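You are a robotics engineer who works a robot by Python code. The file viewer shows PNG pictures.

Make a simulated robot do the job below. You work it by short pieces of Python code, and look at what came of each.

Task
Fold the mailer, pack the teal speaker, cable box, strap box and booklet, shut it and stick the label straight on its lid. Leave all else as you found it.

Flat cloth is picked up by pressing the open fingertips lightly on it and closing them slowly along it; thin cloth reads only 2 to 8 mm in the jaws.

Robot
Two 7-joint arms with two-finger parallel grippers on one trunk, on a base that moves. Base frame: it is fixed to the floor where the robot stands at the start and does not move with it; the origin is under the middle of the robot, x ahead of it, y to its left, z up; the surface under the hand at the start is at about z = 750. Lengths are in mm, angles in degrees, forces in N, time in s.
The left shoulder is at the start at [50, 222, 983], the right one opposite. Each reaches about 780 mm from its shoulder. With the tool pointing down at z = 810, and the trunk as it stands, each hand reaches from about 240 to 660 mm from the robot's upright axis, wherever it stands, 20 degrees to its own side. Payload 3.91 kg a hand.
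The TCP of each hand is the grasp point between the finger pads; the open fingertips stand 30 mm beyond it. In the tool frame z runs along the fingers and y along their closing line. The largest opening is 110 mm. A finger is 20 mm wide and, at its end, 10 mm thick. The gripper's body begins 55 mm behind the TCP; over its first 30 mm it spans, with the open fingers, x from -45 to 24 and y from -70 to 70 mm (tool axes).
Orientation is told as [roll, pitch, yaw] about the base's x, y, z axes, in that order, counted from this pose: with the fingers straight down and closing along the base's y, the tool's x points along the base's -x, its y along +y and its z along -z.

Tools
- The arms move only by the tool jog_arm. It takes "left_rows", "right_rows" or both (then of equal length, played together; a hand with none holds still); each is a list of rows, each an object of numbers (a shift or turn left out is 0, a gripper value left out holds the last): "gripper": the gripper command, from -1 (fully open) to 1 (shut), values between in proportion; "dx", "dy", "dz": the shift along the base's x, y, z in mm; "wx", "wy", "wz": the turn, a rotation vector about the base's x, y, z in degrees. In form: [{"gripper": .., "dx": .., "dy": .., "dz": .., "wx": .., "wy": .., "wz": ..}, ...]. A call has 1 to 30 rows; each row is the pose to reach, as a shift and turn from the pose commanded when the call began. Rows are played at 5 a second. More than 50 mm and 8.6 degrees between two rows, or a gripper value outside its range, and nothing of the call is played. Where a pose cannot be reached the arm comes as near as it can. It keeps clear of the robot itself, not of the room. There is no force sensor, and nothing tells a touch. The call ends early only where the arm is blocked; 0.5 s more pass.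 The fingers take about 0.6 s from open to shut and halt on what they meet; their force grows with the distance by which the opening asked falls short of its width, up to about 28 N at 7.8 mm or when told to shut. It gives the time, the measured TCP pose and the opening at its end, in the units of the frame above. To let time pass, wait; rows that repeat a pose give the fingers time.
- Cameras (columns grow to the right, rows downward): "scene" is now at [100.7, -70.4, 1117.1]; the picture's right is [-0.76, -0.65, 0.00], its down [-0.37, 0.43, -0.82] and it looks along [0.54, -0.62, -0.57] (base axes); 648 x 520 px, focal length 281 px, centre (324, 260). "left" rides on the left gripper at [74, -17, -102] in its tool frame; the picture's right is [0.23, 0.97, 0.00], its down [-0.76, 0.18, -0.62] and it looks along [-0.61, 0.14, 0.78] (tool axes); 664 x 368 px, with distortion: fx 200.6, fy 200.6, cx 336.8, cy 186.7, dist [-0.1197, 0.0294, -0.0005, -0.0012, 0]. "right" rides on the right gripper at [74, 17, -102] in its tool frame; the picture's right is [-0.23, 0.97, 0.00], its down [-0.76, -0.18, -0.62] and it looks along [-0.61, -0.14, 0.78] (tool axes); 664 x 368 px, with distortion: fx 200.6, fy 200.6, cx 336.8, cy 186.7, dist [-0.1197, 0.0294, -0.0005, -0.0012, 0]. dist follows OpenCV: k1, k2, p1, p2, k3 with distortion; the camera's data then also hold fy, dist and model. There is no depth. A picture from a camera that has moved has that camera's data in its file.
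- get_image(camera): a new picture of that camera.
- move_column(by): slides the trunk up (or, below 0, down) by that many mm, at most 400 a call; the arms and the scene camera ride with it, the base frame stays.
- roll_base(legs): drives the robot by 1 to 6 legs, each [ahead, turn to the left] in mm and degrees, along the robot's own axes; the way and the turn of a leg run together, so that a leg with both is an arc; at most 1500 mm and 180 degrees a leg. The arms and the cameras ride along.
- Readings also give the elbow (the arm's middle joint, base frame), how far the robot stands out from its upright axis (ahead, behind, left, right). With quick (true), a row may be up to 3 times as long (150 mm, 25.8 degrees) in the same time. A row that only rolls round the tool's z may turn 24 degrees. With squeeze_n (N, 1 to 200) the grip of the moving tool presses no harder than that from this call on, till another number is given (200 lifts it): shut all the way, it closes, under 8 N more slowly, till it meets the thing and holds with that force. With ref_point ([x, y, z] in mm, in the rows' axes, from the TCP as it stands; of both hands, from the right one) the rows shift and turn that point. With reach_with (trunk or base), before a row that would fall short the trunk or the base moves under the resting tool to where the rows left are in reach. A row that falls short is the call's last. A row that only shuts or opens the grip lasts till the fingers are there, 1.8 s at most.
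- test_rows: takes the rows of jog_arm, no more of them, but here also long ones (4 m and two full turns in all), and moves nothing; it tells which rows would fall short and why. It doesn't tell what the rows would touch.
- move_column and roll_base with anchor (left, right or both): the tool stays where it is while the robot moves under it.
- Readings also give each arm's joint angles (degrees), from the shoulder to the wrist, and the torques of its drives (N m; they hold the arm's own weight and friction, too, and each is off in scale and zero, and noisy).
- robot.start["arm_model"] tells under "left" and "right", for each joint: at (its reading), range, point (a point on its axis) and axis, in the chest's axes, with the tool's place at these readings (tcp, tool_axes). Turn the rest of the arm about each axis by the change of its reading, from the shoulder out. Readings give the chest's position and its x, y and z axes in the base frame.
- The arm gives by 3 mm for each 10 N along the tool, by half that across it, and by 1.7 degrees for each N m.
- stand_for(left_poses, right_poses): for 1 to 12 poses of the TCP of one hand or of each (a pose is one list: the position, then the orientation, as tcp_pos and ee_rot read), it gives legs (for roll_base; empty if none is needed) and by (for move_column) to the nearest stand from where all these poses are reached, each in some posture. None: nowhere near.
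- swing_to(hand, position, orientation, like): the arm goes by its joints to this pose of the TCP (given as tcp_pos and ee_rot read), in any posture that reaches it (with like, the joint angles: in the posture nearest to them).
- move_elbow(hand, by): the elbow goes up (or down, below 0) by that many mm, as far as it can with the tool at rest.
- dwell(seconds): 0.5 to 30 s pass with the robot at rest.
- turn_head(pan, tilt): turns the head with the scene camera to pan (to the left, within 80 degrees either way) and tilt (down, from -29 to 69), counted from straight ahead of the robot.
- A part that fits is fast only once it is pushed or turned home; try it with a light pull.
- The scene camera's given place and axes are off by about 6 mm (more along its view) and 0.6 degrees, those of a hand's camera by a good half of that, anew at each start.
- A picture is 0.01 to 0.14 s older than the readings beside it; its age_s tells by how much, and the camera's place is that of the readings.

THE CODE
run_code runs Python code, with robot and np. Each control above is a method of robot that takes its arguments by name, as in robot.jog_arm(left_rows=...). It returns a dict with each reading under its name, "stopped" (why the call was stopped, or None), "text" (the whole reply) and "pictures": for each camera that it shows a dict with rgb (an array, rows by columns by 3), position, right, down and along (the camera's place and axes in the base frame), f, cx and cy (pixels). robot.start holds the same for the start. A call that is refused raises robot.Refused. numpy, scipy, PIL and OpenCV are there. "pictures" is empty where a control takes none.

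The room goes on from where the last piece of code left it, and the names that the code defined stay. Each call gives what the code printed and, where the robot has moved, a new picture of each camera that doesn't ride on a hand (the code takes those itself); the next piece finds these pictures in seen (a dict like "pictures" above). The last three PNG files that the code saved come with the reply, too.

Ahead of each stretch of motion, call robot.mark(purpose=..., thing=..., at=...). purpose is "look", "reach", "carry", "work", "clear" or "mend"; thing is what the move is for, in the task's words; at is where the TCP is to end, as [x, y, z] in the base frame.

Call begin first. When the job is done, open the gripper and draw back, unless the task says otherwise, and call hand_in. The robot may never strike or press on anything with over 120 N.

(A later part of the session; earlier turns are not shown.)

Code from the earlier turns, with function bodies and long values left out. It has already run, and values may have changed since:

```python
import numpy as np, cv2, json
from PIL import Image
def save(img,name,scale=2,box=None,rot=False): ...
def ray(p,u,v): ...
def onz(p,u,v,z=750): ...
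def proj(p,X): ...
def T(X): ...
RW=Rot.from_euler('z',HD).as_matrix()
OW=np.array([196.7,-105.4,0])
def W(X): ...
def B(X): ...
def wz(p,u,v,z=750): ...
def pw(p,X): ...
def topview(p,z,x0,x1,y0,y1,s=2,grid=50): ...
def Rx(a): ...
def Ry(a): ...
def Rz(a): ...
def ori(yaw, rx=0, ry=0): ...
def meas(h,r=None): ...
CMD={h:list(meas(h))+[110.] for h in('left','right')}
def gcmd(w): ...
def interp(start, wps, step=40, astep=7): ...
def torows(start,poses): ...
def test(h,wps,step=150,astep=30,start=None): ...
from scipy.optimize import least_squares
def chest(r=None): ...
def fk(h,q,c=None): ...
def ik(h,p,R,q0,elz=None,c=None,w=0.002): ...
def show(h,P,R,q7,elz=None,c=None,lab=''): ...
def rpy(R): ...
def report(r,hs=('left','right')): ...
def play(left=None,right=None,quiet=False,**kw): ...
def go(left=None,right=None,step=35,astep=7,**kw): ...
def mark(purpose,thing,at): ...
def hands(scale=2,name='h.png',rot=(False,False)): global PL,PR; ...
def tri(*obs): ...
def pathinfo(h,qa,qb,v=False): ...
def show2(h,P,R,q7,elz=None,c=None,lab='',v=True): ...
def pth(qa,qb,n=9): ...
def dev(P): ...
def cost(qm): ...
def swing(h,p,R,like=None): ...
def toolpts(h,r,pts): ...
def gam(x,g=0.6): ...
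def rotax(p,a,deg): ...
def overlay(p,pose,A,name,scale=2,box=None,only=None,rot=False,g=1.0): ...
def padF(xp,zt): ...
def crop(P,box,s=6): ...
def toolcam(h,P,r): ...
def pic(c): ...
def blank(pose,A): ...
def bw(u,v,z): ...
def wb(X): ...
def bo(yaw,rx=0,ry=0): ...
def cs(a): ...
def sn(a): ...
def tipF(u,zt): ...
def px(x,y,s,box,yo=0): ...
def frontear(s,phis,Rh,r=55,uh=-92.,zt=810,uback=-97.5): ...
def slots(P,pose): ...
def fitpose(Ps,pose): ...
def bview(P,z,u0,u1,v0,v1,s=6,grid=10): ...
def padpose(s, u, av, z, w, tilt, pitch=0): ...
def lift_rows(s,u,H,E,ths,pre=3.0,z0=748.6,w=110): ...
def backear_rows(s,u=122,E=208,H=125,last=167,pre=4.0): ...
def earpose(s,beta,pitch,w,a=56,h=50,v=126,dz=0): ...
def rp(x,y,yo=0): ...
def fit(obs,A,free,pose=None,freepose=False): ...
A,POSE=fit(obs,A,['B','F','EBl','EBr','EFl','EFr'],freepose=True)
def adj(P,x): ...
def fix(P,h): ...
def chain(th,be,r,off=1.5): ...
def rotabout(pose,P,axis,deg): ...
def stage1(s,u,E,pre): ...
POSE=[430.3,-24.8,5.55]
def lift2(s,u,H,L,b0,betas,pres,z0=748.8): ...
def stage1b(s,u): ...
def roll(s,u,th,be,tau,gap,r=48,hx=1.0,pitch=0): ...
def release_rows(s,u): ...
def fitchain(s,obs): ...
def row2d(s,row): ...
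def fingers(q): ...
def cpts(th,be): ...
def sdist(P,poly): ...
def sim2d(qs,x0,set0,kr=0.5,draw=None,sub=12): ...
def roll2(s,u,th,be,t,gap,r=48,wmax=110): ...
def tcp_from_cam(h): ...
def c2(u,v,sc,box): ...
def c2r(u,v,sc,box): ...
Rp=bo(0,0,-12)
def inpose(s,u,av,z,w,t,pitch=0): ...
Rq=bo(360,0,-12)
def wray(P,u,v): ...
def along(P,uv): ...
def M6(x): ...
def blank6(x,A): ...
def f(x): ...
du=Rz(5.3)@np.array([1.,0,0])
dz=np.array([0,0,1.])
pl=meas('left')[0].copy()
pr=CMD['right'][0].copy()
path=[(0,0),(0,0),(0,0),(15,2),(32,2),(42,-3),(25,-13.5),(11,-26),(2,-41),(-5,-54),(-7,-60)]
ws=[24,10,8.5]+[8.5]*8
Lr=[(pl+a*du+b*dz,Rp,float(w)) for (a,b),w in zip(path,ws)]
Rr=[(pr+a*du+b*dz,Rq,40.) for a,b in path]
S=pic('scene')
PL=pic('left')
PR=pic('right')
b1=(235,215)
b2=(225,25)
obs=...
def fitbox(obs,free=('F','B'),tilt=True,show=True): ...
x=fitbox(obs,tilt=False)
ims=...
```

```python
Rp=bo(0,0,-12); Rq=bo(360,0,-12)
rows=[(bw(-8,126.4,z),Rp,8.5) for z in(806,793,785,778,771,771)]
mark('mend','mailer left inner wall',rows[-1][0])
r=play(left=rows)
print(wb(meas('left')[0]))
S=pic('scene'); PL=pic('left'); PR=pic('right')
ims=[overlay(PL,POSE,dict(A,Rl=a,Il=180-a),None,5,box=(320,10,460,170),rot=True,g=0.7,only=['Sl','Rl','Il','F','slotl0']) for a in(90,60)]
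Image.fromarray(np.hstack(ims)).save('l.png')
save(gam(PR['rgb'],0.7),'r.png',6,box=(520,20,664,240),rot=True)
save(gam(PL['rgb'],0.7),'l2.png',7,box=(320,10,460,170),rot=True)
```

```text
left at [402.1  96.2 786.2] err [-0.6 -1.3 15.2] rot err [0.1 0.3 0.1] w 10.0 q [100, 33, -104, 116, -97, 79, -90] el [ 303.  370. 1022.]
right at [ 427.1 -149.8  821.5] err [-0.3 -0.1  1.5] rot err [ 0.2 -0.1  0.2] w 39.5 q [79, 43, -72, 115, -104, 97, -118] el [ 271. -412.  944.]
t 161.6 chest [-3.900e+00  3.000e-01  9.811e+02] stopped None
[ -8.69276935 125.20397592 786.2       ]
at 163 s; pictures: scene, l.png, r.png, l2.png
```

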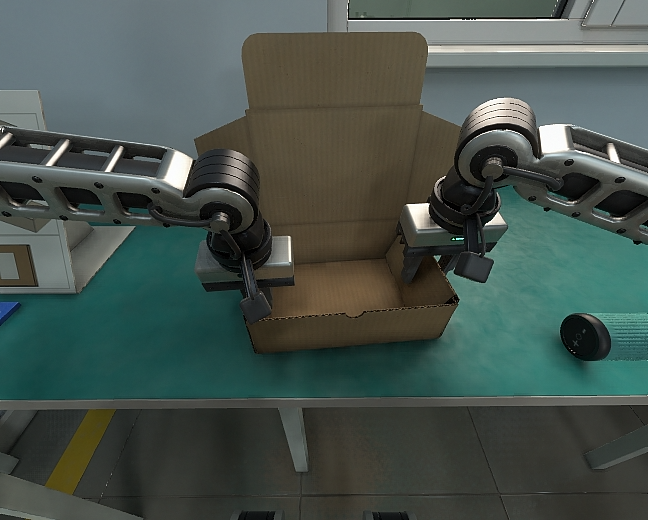

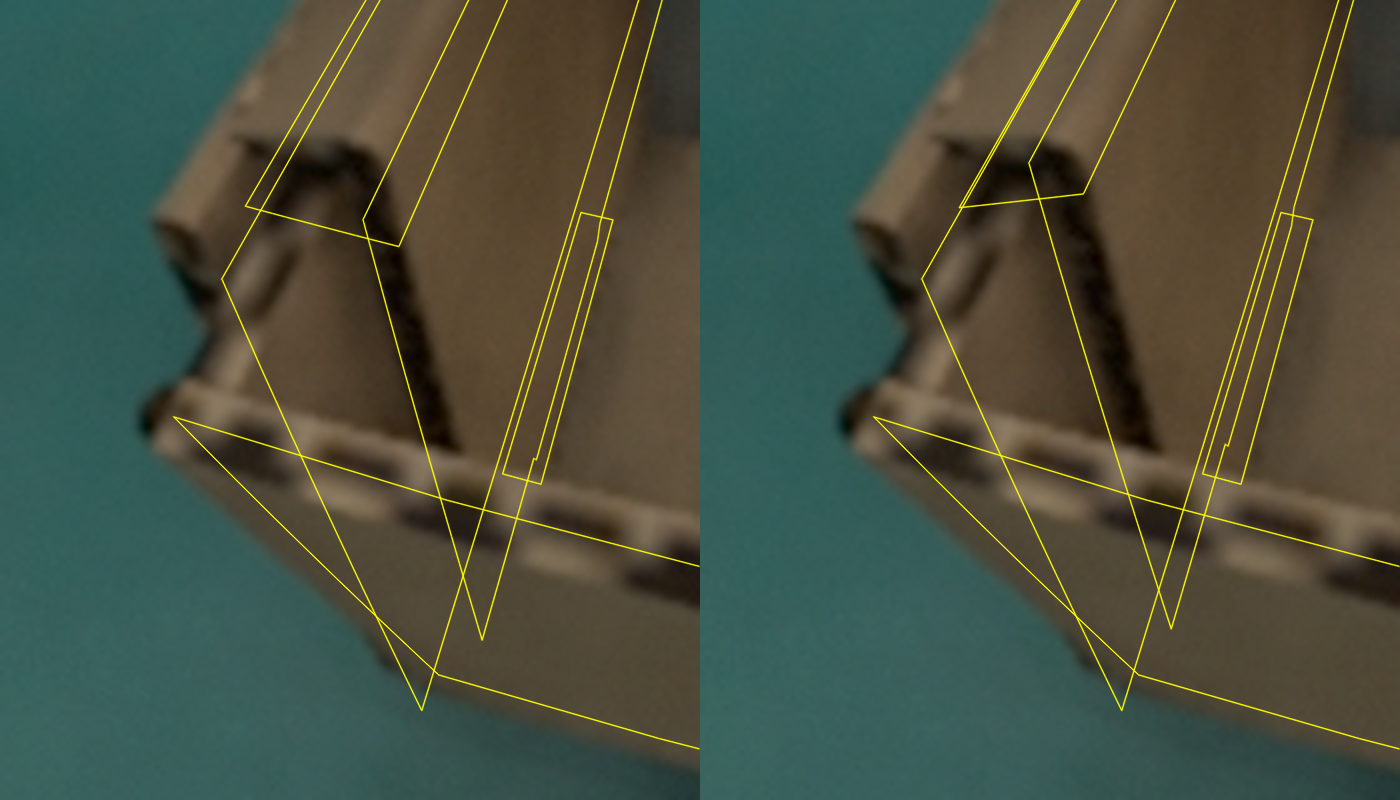

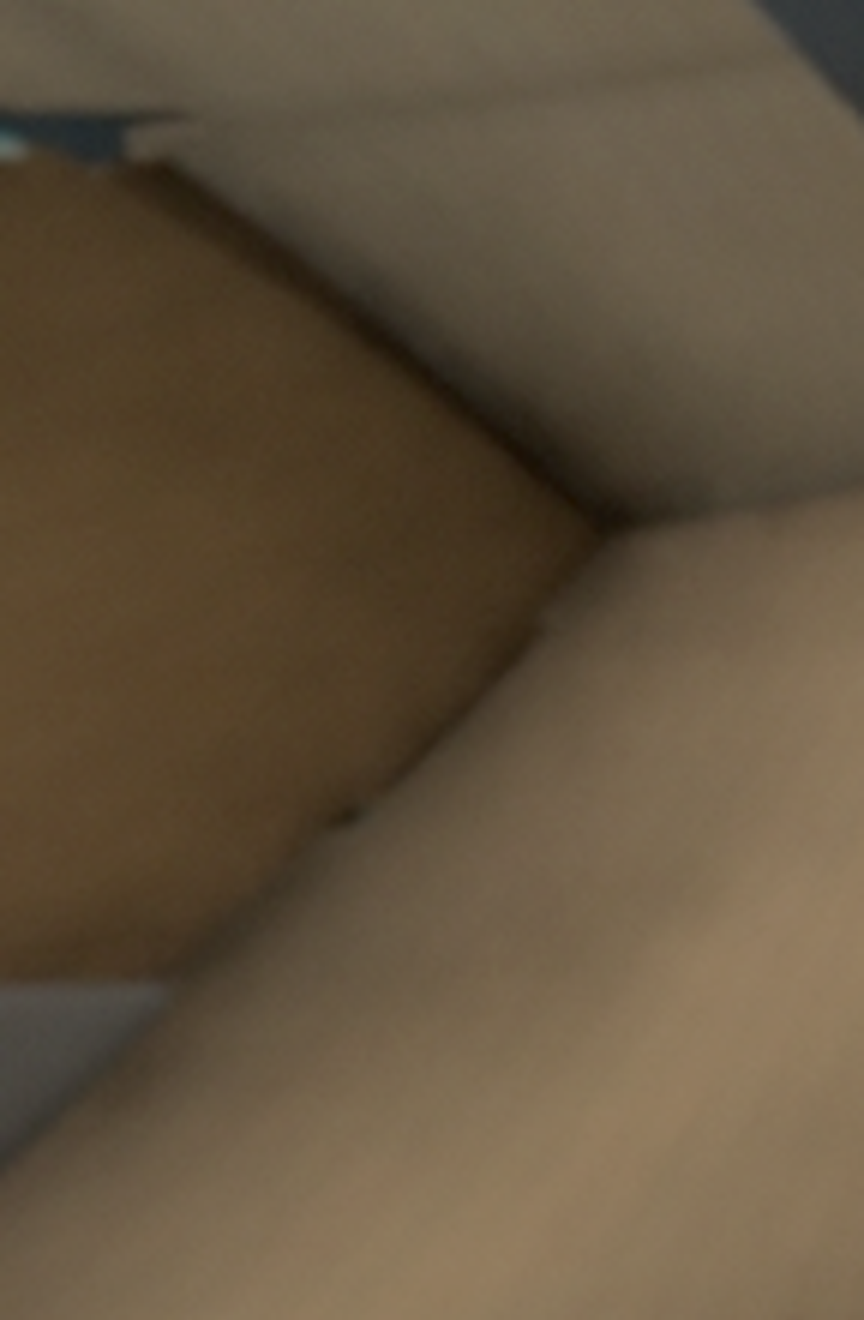

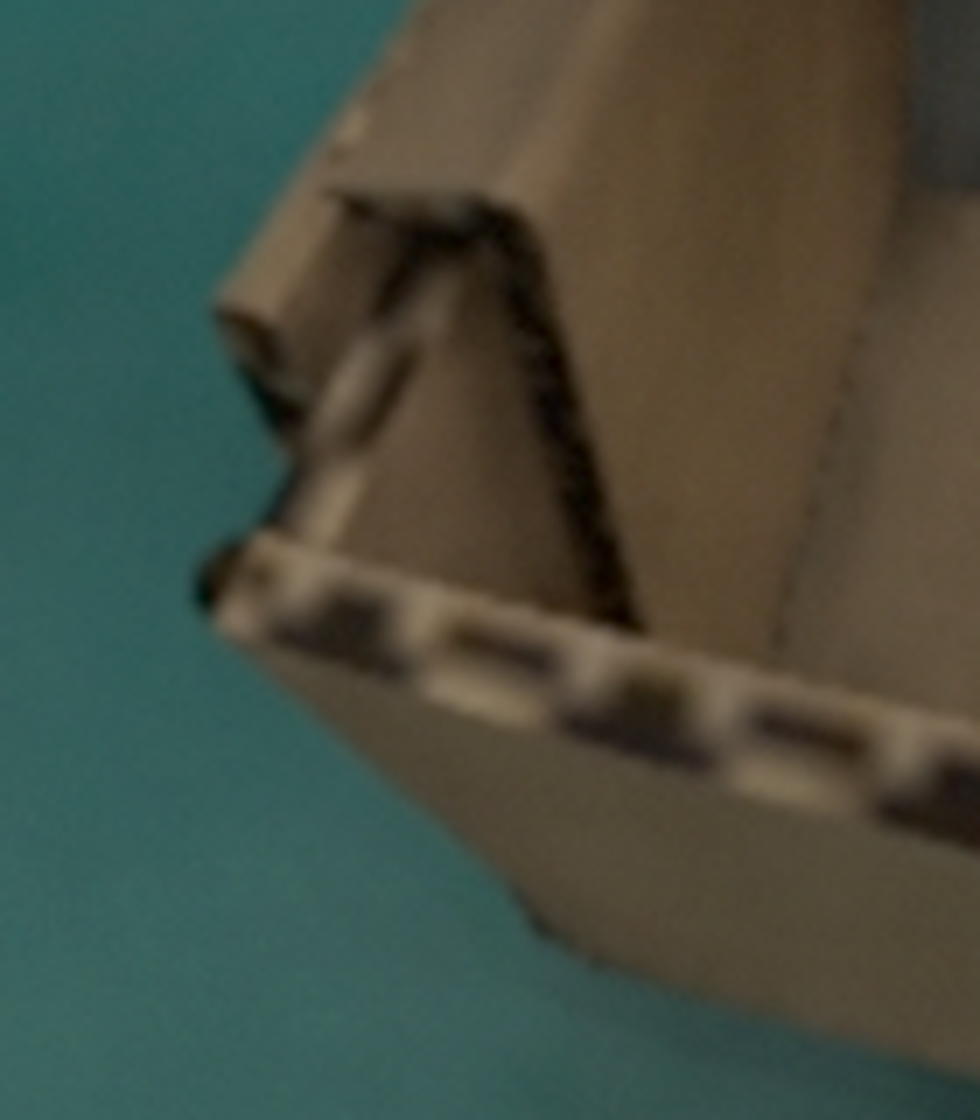

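```python
R1_=bo(0,1,-14); R2_=bo(0,2,-16)
rows=[(bw(-9,126.4,781),R1_,6.),(bw(-10,126.6,786),R2_,5.),(bw(-10,126.6,786),R2_,5.),(bw(-10,126.6,779),R2_,5.),(bw(-10,126.6,772),R2_,5.),(bw(-10,126.6,769),R2_,5.),(bw(-10,126.6,769),R2_,5.)]
mark('mend','mailer left inner wall',rows[-1][0])
r=play(left=rows)
print(wb(meas('left')[0]))
S=pic('scene'); PL=pic('left'); PR=pic('right')
save(gam(PR['rgb'],0.7),'r.png',6,box=(520,20,664,240),rot=True)
save(gam(PL['rgb'],0.7),'l2.png',7,box=(320,10,460,170),rot=True)
```

```text
left at [402.5  95.2 784.8] err [ 1.9 -2.3 15.8] rot err [-1.8  3.2 -0.3] w 9.1 q [101, 33, -104, 117, -99, 79, -89] el [ 307.  366. 1020.]
right at [ 427.5 -149.6  821.1] err [0.2 0.  1.1] rot err [0.1 0.  0.2] w 39.5 q [79, 43, -72, 115, -104, 97, -118] el [ 271. -412.  944.]
t 164.7 chest [-3.200e+00  4.000e-01  9.811e+02] stopped None
[ -8.37906741 124.16879908 784.8       ]
at 165 s; pictures: scene, r.png, l2.png
```

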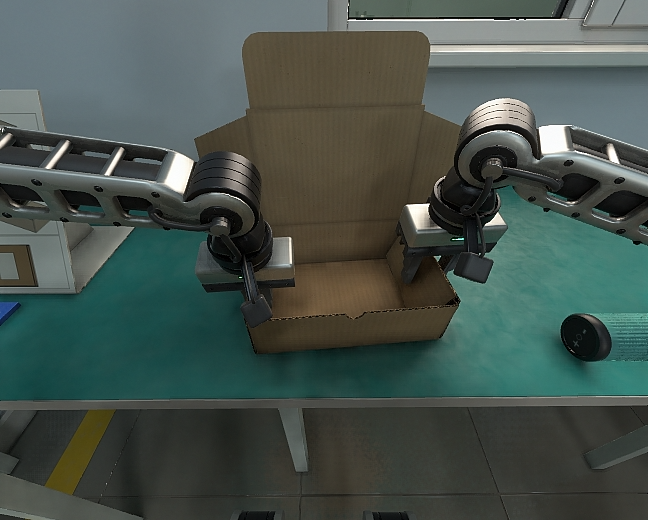

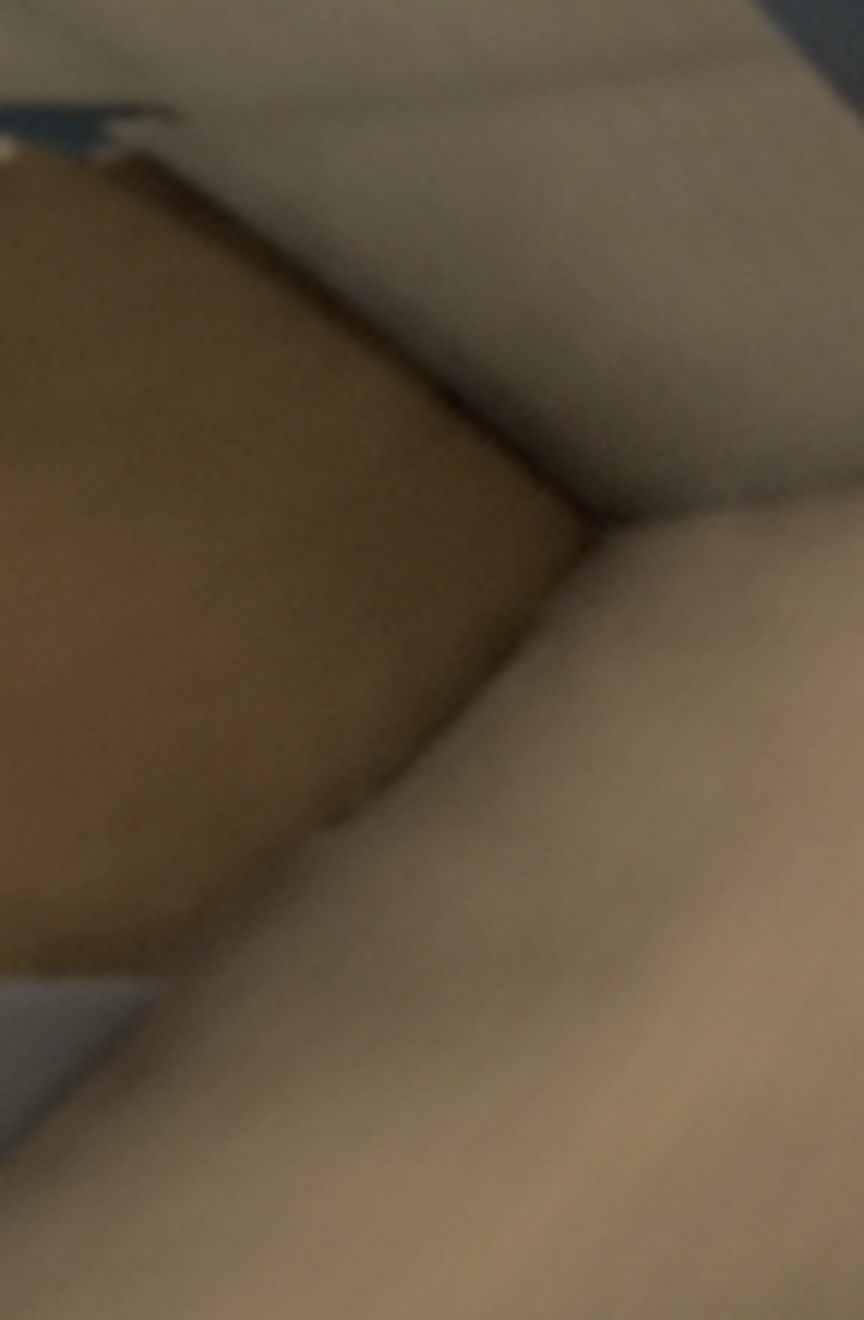

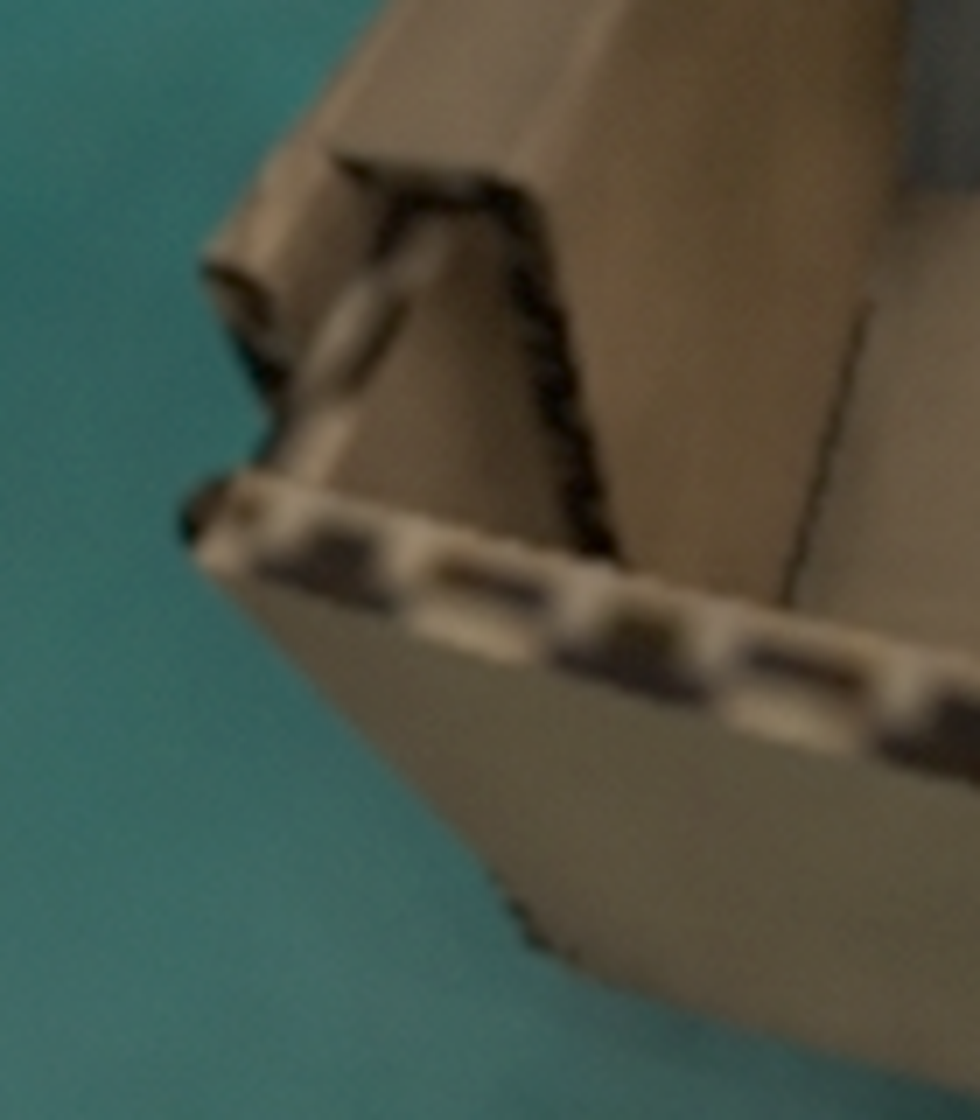

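```python
R3_=bo(0,0,-14)
rows=[(bw(-9,125.3,778),R3_,10.),(bw(-9,125,784),R3_,17.),(bw(-9,125,788),R3_,17.),(bw(-9,125,793),R3_,17.),(bw(-9,125,793),R3_,17.)]
mark('work','mailer left inner wall',rows[-1][0])
r=play(left=rows)
print(wb(meas('left')[0]))
S=pic('scene'); PL=pic('left'); PR=pic('right')
save(gam(PR['rgb'],0.7),'r.png',6,box=(520,20,664,240),rot=True)
save(gam(PL['rgb'],0.7),'l2.png',6,box=(290,10,460,240),rot=True)
```

```text
left at [401.4  95.4 790.3] err [-0.4 -0.5 -2.7] rot err [0.2 0.4 0.1] w 17.3 q [101, 33, -103, 118, -99, 80, -88] el [ 303.  369. 1025.]
right at [ 427.9 -149.3  821.7] err [0.5 0.4 1.7] rot err [0.2 0.1 0.2] w 39.5 q [79, 43, -72, 115, -103, 97, -118] el [ 274. -411.  943.]
t 165.7 chest [ -2.2   2.3 981.1] stopped None
[ -9.40540335 124.49534853 790.3       ]
at 166 s; pictures: scene, r.png, l2.png
```

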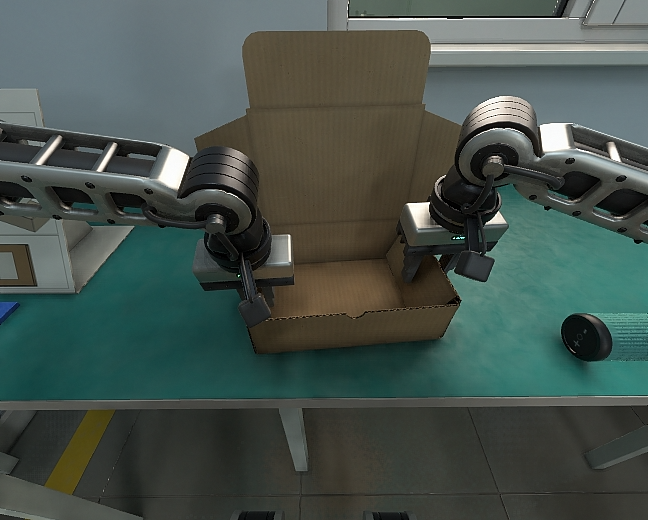

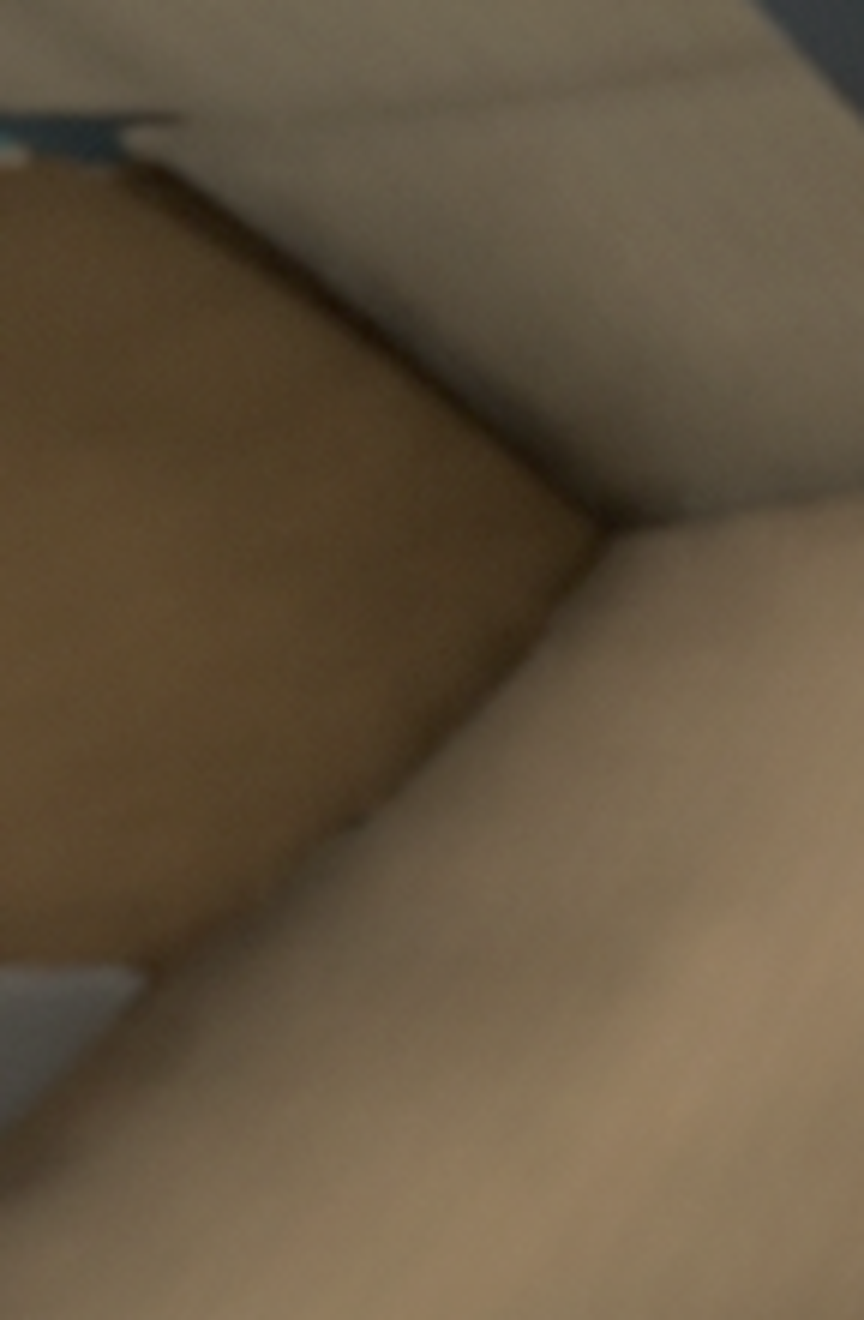

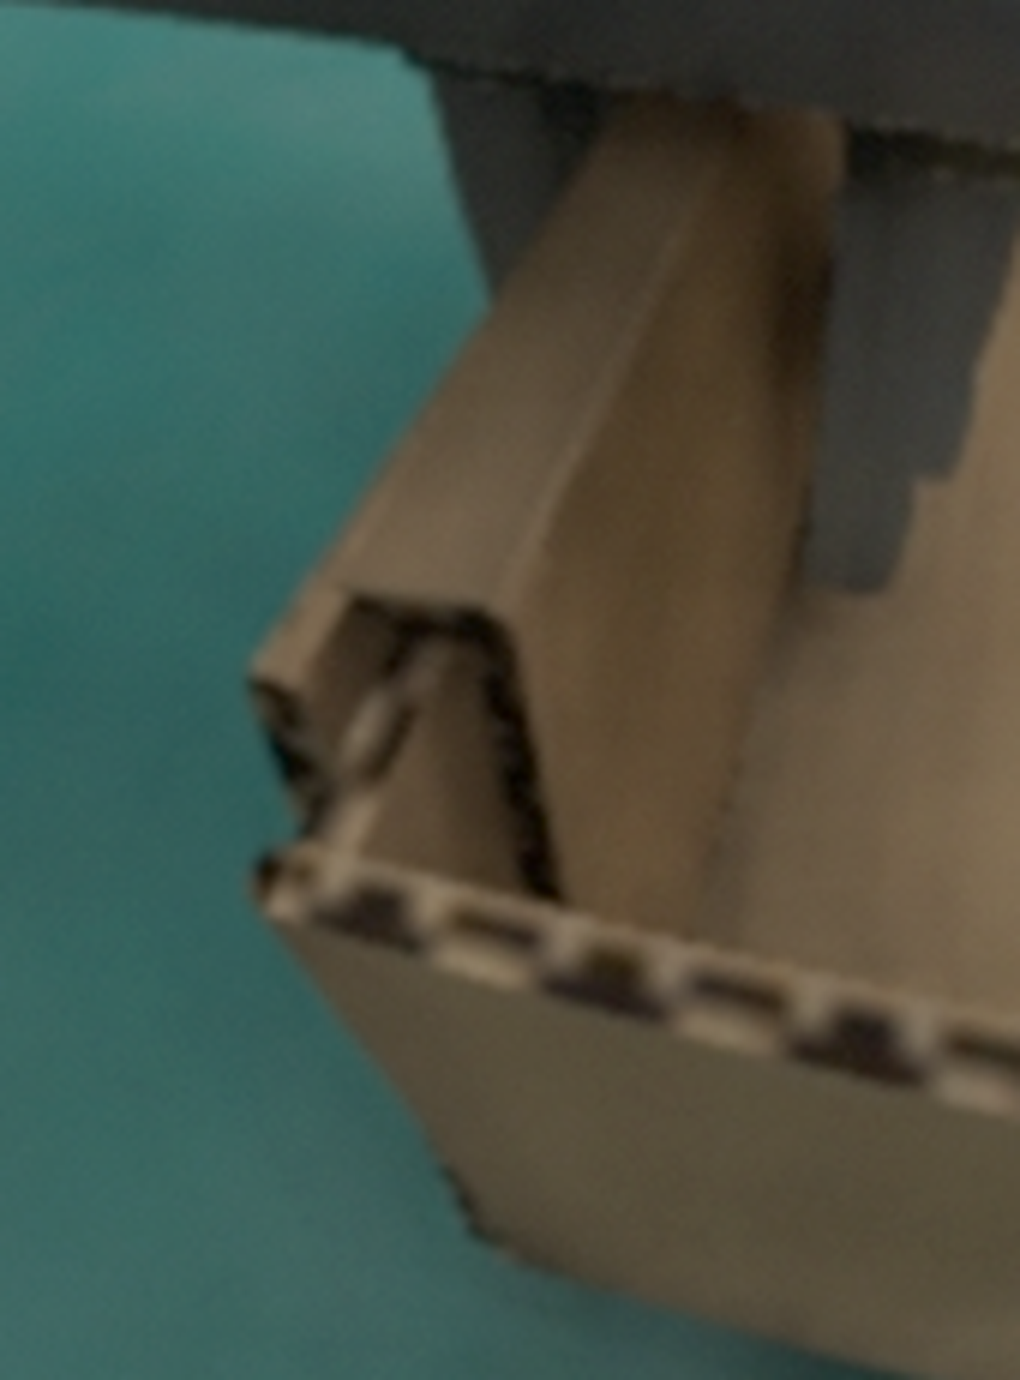

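```python
def wallview(P,v,u0,u1,z0,z1,s=12,lo=2,hi=98):
    us=np.arange(u0,u1,1/s); zs=np.arange(z1,z0,-1/s); UU,ZZ=np.meshgrid(us,zs)
    X=np.stack([UU.ravel(),np.full(UU.size,v),ZZ.ravel()],1)@Rz(POSE[2]).T+np.array([POSE[0],POSE[1],0])
    uv=proj(P,X@RW.T+OW).astype(np.float32)
    im=cv2.remap(P['rgb'].astype(np.float32),uv[:,0].reshape(UU.shape),uv[:,1].reshape(UU.shape),cv2.INTER_CUBIC)
    a,b=np.percentile(im,lo),np.percentile(im,hi); im=np.ascontiguousarray(np.clip((im-a)/(b-a)*255,0,255).astype(np.uint8))
    for u in np.arange(np.ceil(u0/10)*10,u1,10): cv2.putText(im,str(int(u)),(int((u-u0)*s)-8,12),0,0.4,(255,255,255),1)
    for z in np.arange(np.ceil(z0/5)*5,z1,5): cv2.putText(im,str(int(z)),(2,int((z1-z)*s)+4),0,0.4,(255,255,255),1); cv2.line(im,(30,int((z1-z)*s)),(40,int((z1-z)*s)),(255,255,0),1)
    return im
def avgpic(c,n=6):
    Ps=[pic(c) for i in range(n)]; P=dict(Ps[-1]); P['rgb']=np.mean([p['rgb'] for p in Ps],0).round().astype(np.uint8); return P
PRm=avgpic('right',8)
Image.fromarray(np.vstack([wallview(PRm,120,-10,95,740,770)])).save('a.png')
```

```text
at 166 s; pictures: a.png
```

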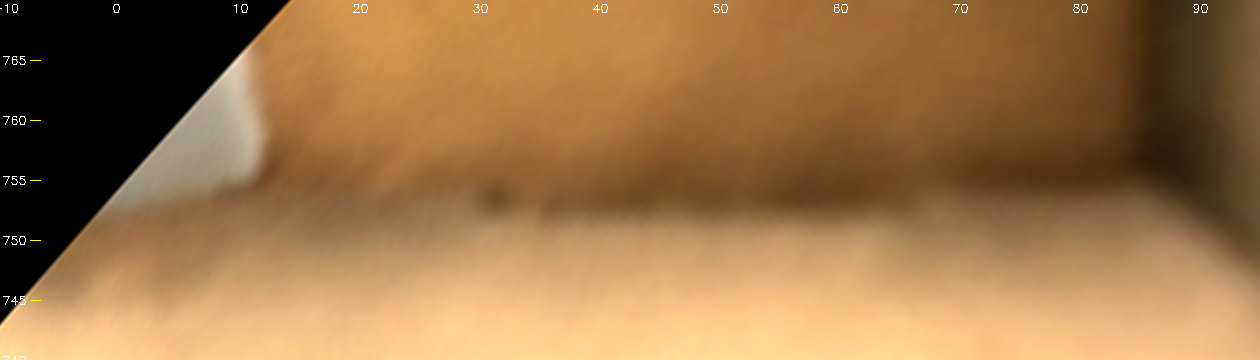

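```python
Sm=avgpic('scene',4)
def lidedge(P):
    g=P['rgb'].astype(float); rb=g[...,0]-g[...,2]
    out=[]
    for v in (62,75,90,102):
        row=rb[v]; c=int(pw(P,[bw(100,0,1000)])[0][0]); thr=(np.median(row[c-40:c+40])+np.median(np.r_[row[225:235],row[440:450]]))/2
        i=c
        while row[i]>thr: i-=1
        l=i+(thr-row[i])/(row[i+1]-row[i]); i=c
        while row[i]>thr: i+=1
        rr=i-(thr-row[i])/(row[i-1]-row[i]); out.append((l,rr,v))
    return out
def fitB(P):
    e=lidedge(P)
    def f(x):
        m=blank(POSE,dict(A,B=x[0])); T=m['T']; res=[]
        for l,rr,v in e:
            for (a,b),uu in(((T[1],T[2]),l),((T[0],T[7]),rr)):
                p,q=pw(P,[a,b]); res.append(p[0]+(q[0]-p[0])*(v-p[1])/(q[1]-p[1])-uu+x[1])
        return res
    so=least_squares(f,[85,0]); return so.x.round(1),np.abs(so.fun).max().round(1)
print(fitB(Sm))
overlay(Sm,POSE,dict(A,F=84,Rr=50,Ir=105),'s.png',6,box=(235,215,465,365),g=0.8)
overlay(PL,POSE,dict(A,F=87),'l.png',2,rot=True,g=0.8)
```

```text
(array([84.7,  1.3]), np.float64(0.6))
at 166 s; pictures: s.png, l.png
```

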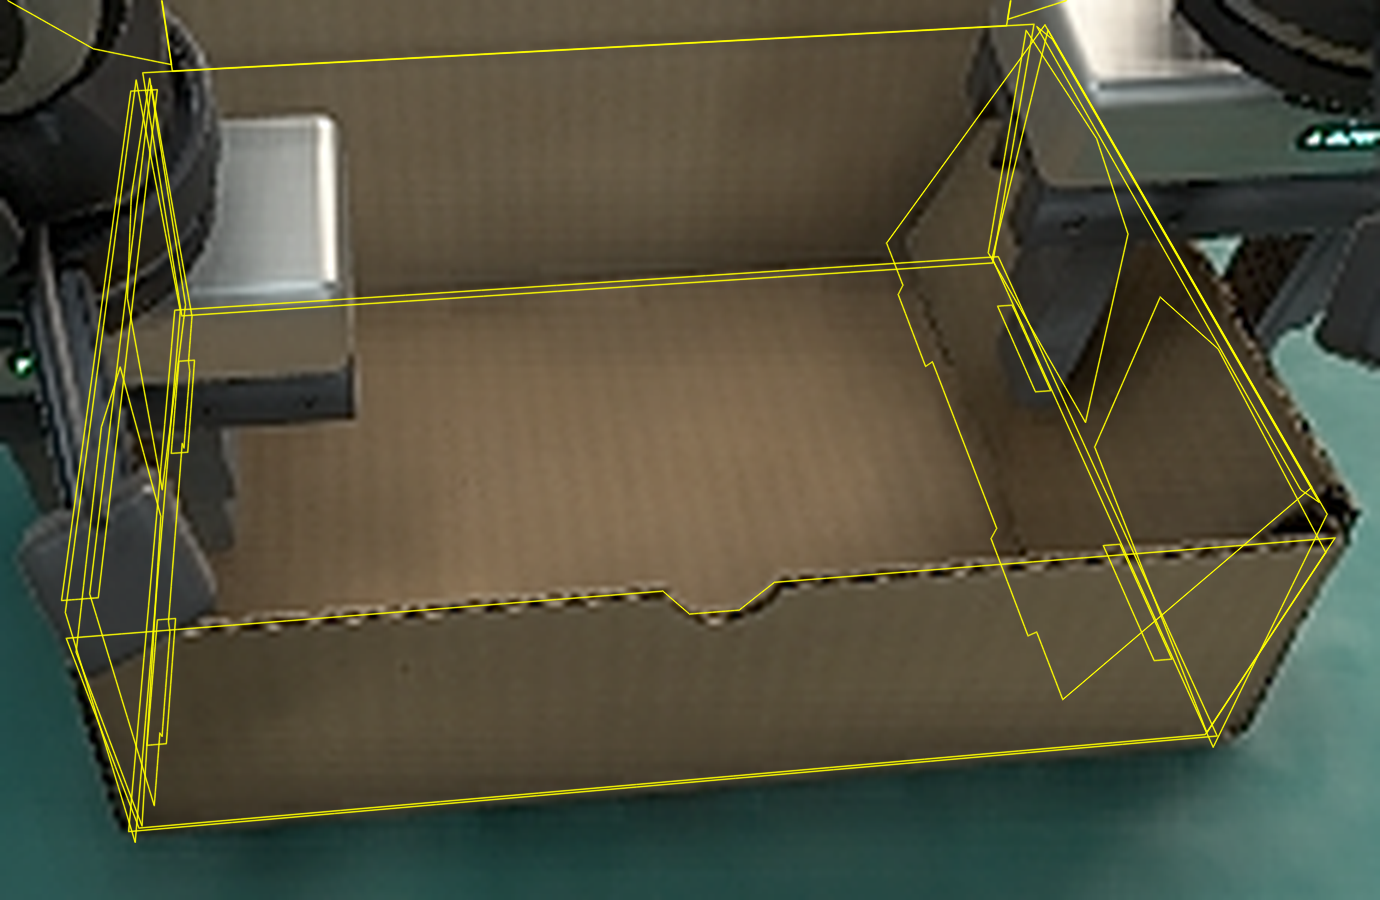

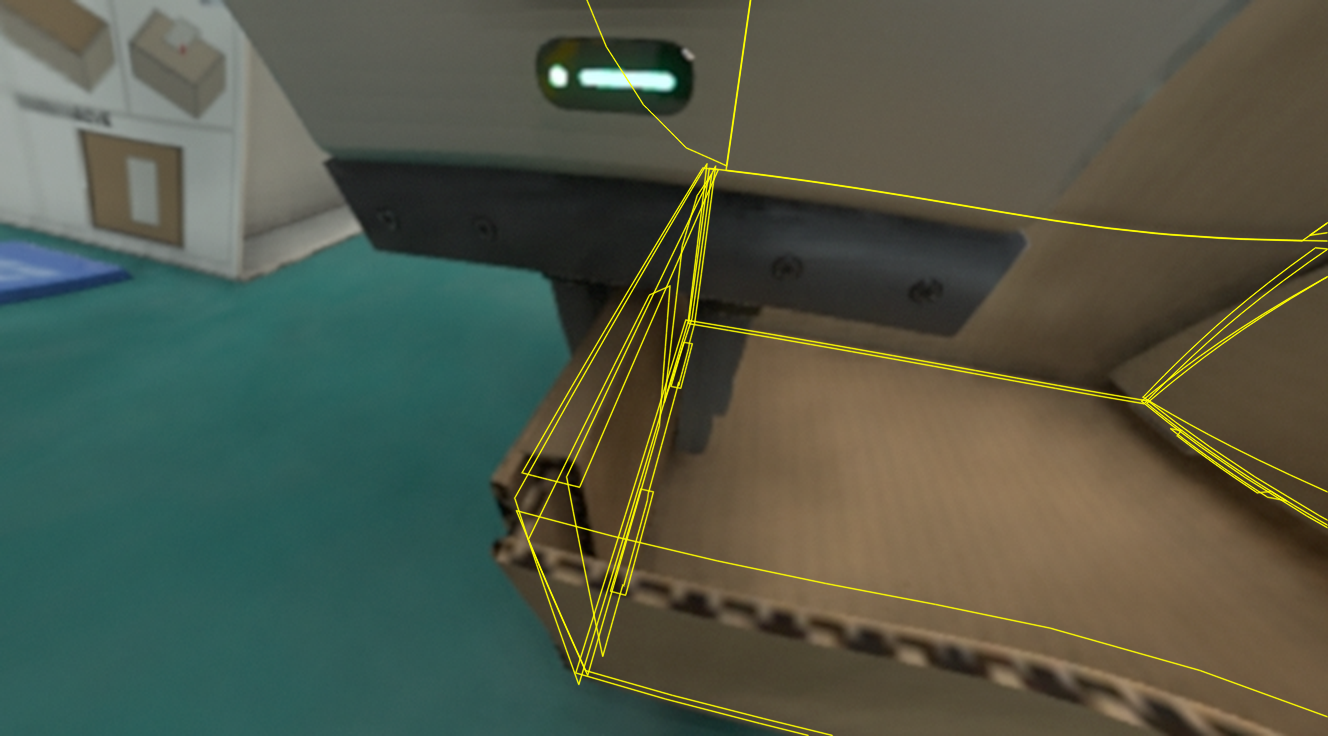

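```python
R4_=bo(0,0,-21)
Lr=[(bw(-11,124.6,793),bo(0,0,-18),17.),(bw(-13,124.6,790),R4_,17.),(bw(-13,124.6,783),R4_,17.),(bw(-13,124.6,776),R4_,17.),(bw(-13,124.6,771),R4_,17.)]
Rq2=bo(360,0,-20)
Rr=[(bw(-7,-122.5,820),bo(360,0,-14),28.),(bw(-8,-123.8,820),bo(360,0,-16),18.),(bw(-9,-124.8,819),bo(360,0,-18),11.),(bw(-10,-125,812),Rq2,8.5),(bw(-10,-125,802),Rq2,8.5),(bw(-10,-125,795),bo(360,-1,-20),8.5),(bw(-10,-125,793),bo(360,-2,-20),5.),(bw(-10,-125,793),bo(360,-2,-20),5.)]
mark('work','mailer inner walls',Rr[-1][0])
r=play(left=Lr,right=Rr)
print(wb(meas('left')[0]),wb(meas('right')[0]))
Sm=avgpic('scene',3); PLm=avgpic('left',5); PRm=avgpic('right',5); print(fitB(Sm))
Image.fromarray(np.vstack([wallview(PRm,120,-10,95,740,770),wallview(PLm,-120,-10,95,740,770)])).save('a.png')
Image.fromarray(np.hstack([np.array(Image.fromarray(gam(PLm['rgb'],0.7)[::-1,::-1][138:338,210:380]).resize((680,800),Image.LANCZOS)),np.array(Image.fromarray(gam(PRm['rgb'],0.7)[::-1,::-1][138:338,290:460]).resize((680,800),Image.LANCZOS))])).save('b.png')
```

```text
left at [399.2  93.8 788.3] err [ 1.4 -1.4 17.3] rot err [-1.4  1.9 -0.2] w 17.3 q [101, 34, -104, 122, -106, 78, -84] el [ 302.  370. 1023.]
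right at [ 425.8 -154.6  803.3] err [ 0.4 -1.7 10.3] rot err [ 1.3 -0.6  0.7] w 9.3 q [76, 47, -74, 122, -114, 92, -114] el [ 259. -425.  935.]
t 167.6 chest [-4.400e+00  2.000e-01  9.815e+02] stopped None
[-11.75243996 123.05958423 788.3       ] [  -9.79686272 -126.68183348  803.3       ]
(array([84.5,  0.3]), np.float64(0.1))
at 168 s; pictures: scene, a.png, b.png
```

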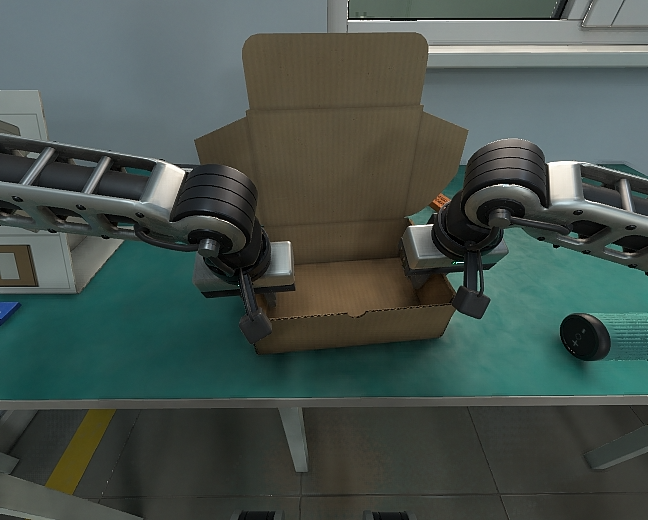

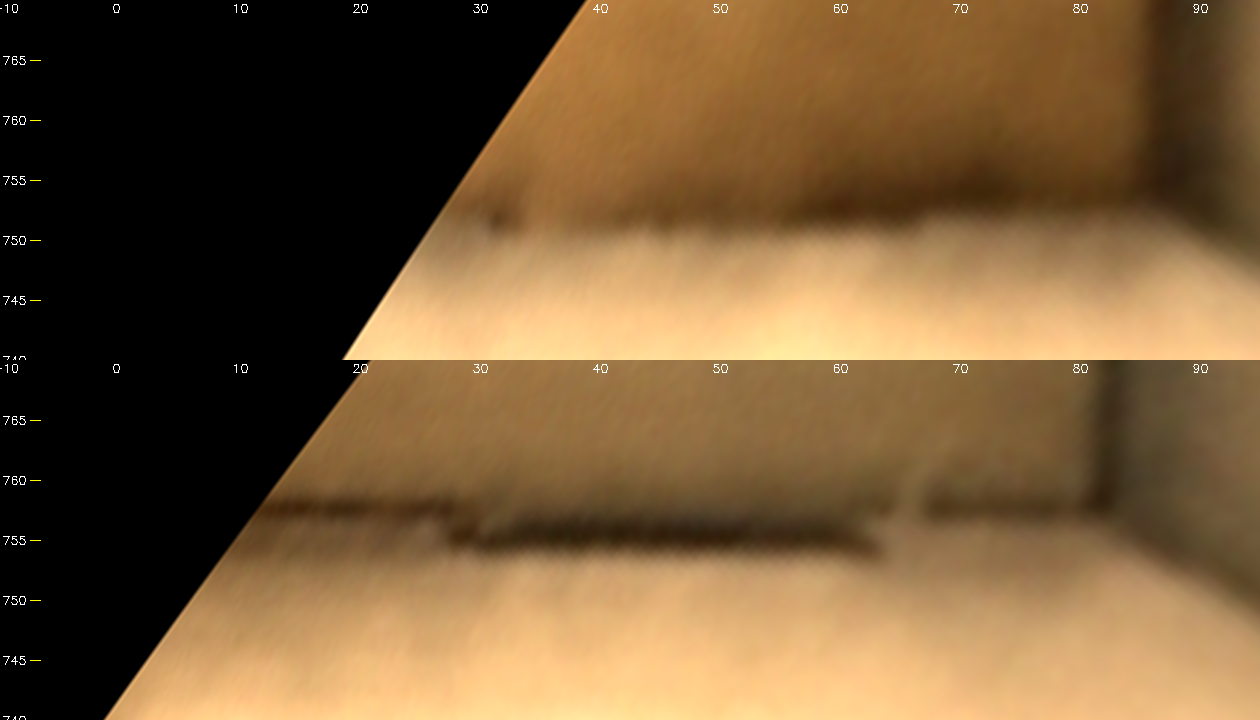

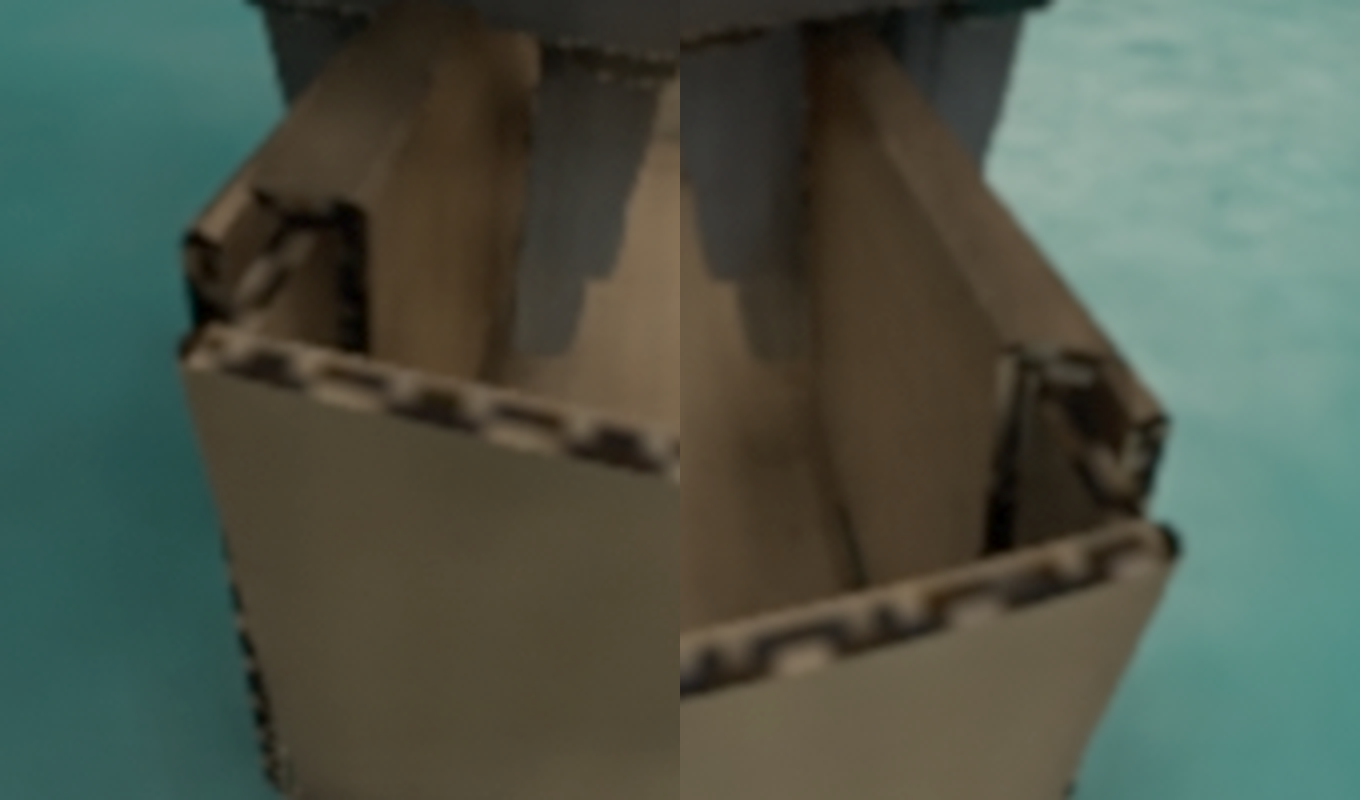

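```python
Rq3=bo(360,-2,-20)
Rr=[(bw(-10,-126.2,z),Rq3,5.) for z in(786,778,771,767,767)]
mark('work','mailer right inner wall',Rr[-1][0])
r=play(right=Rr)
def chk():
    global Sm,PLm,PRm
    print(wb(meas('left')[0]).round(1),wb(meas('right')[0]).round(1))
    Sm=avgpic('scene',3); PLm=avgpic('left',5); PRm=avgpic('right',5); print(fitB(Sm))
    Image.fromarray(np.vstack([wallview(PRm,120,-10,95,740,770),wallview(PLm,-120,-10,95,740,770)])).save('a.png')
    Image.fromarray(np.hstack([np.array(Image.fromarray(gam(PLm['rgb'],0.7)[::-1,::-1][138:338,210:380]).resize((680,800),Image.LANCZOS)),np.array(Image.fromarray(gam(PRm['rgb'],0.7)[::-1,::-1][138:338,290:460]).resize((680,800),Image.LANCZOS))])).save('b.png')
chk()
```

```text
left at [399.5  93.  789. ] err [ 1.6 -2.2 18. ] rot err [-1.5  1.8 -0.3] w 17.3 q [101, 34, -104, 122, -106, 78, -84] el [ 302.  372. 1025.]
right at [ 425.4 -154.1  790.7] err [-0.1  0.  23.7] rot err [ 1.5 -0.6  0.9] w 9.1 q [75, 47, -75, 122, -116, 90, -115] el [ 258. -423.  928.]
t 168.9 chest [ -5.1   2.6 980.2] stopped None
[-11.6 122.3 789. ] [ -10.1 -126.1  790.7]
(array([84.6,  0.4]), np.float64(0.1))
at 169 s; pictures: scene, a.png, b.png
```

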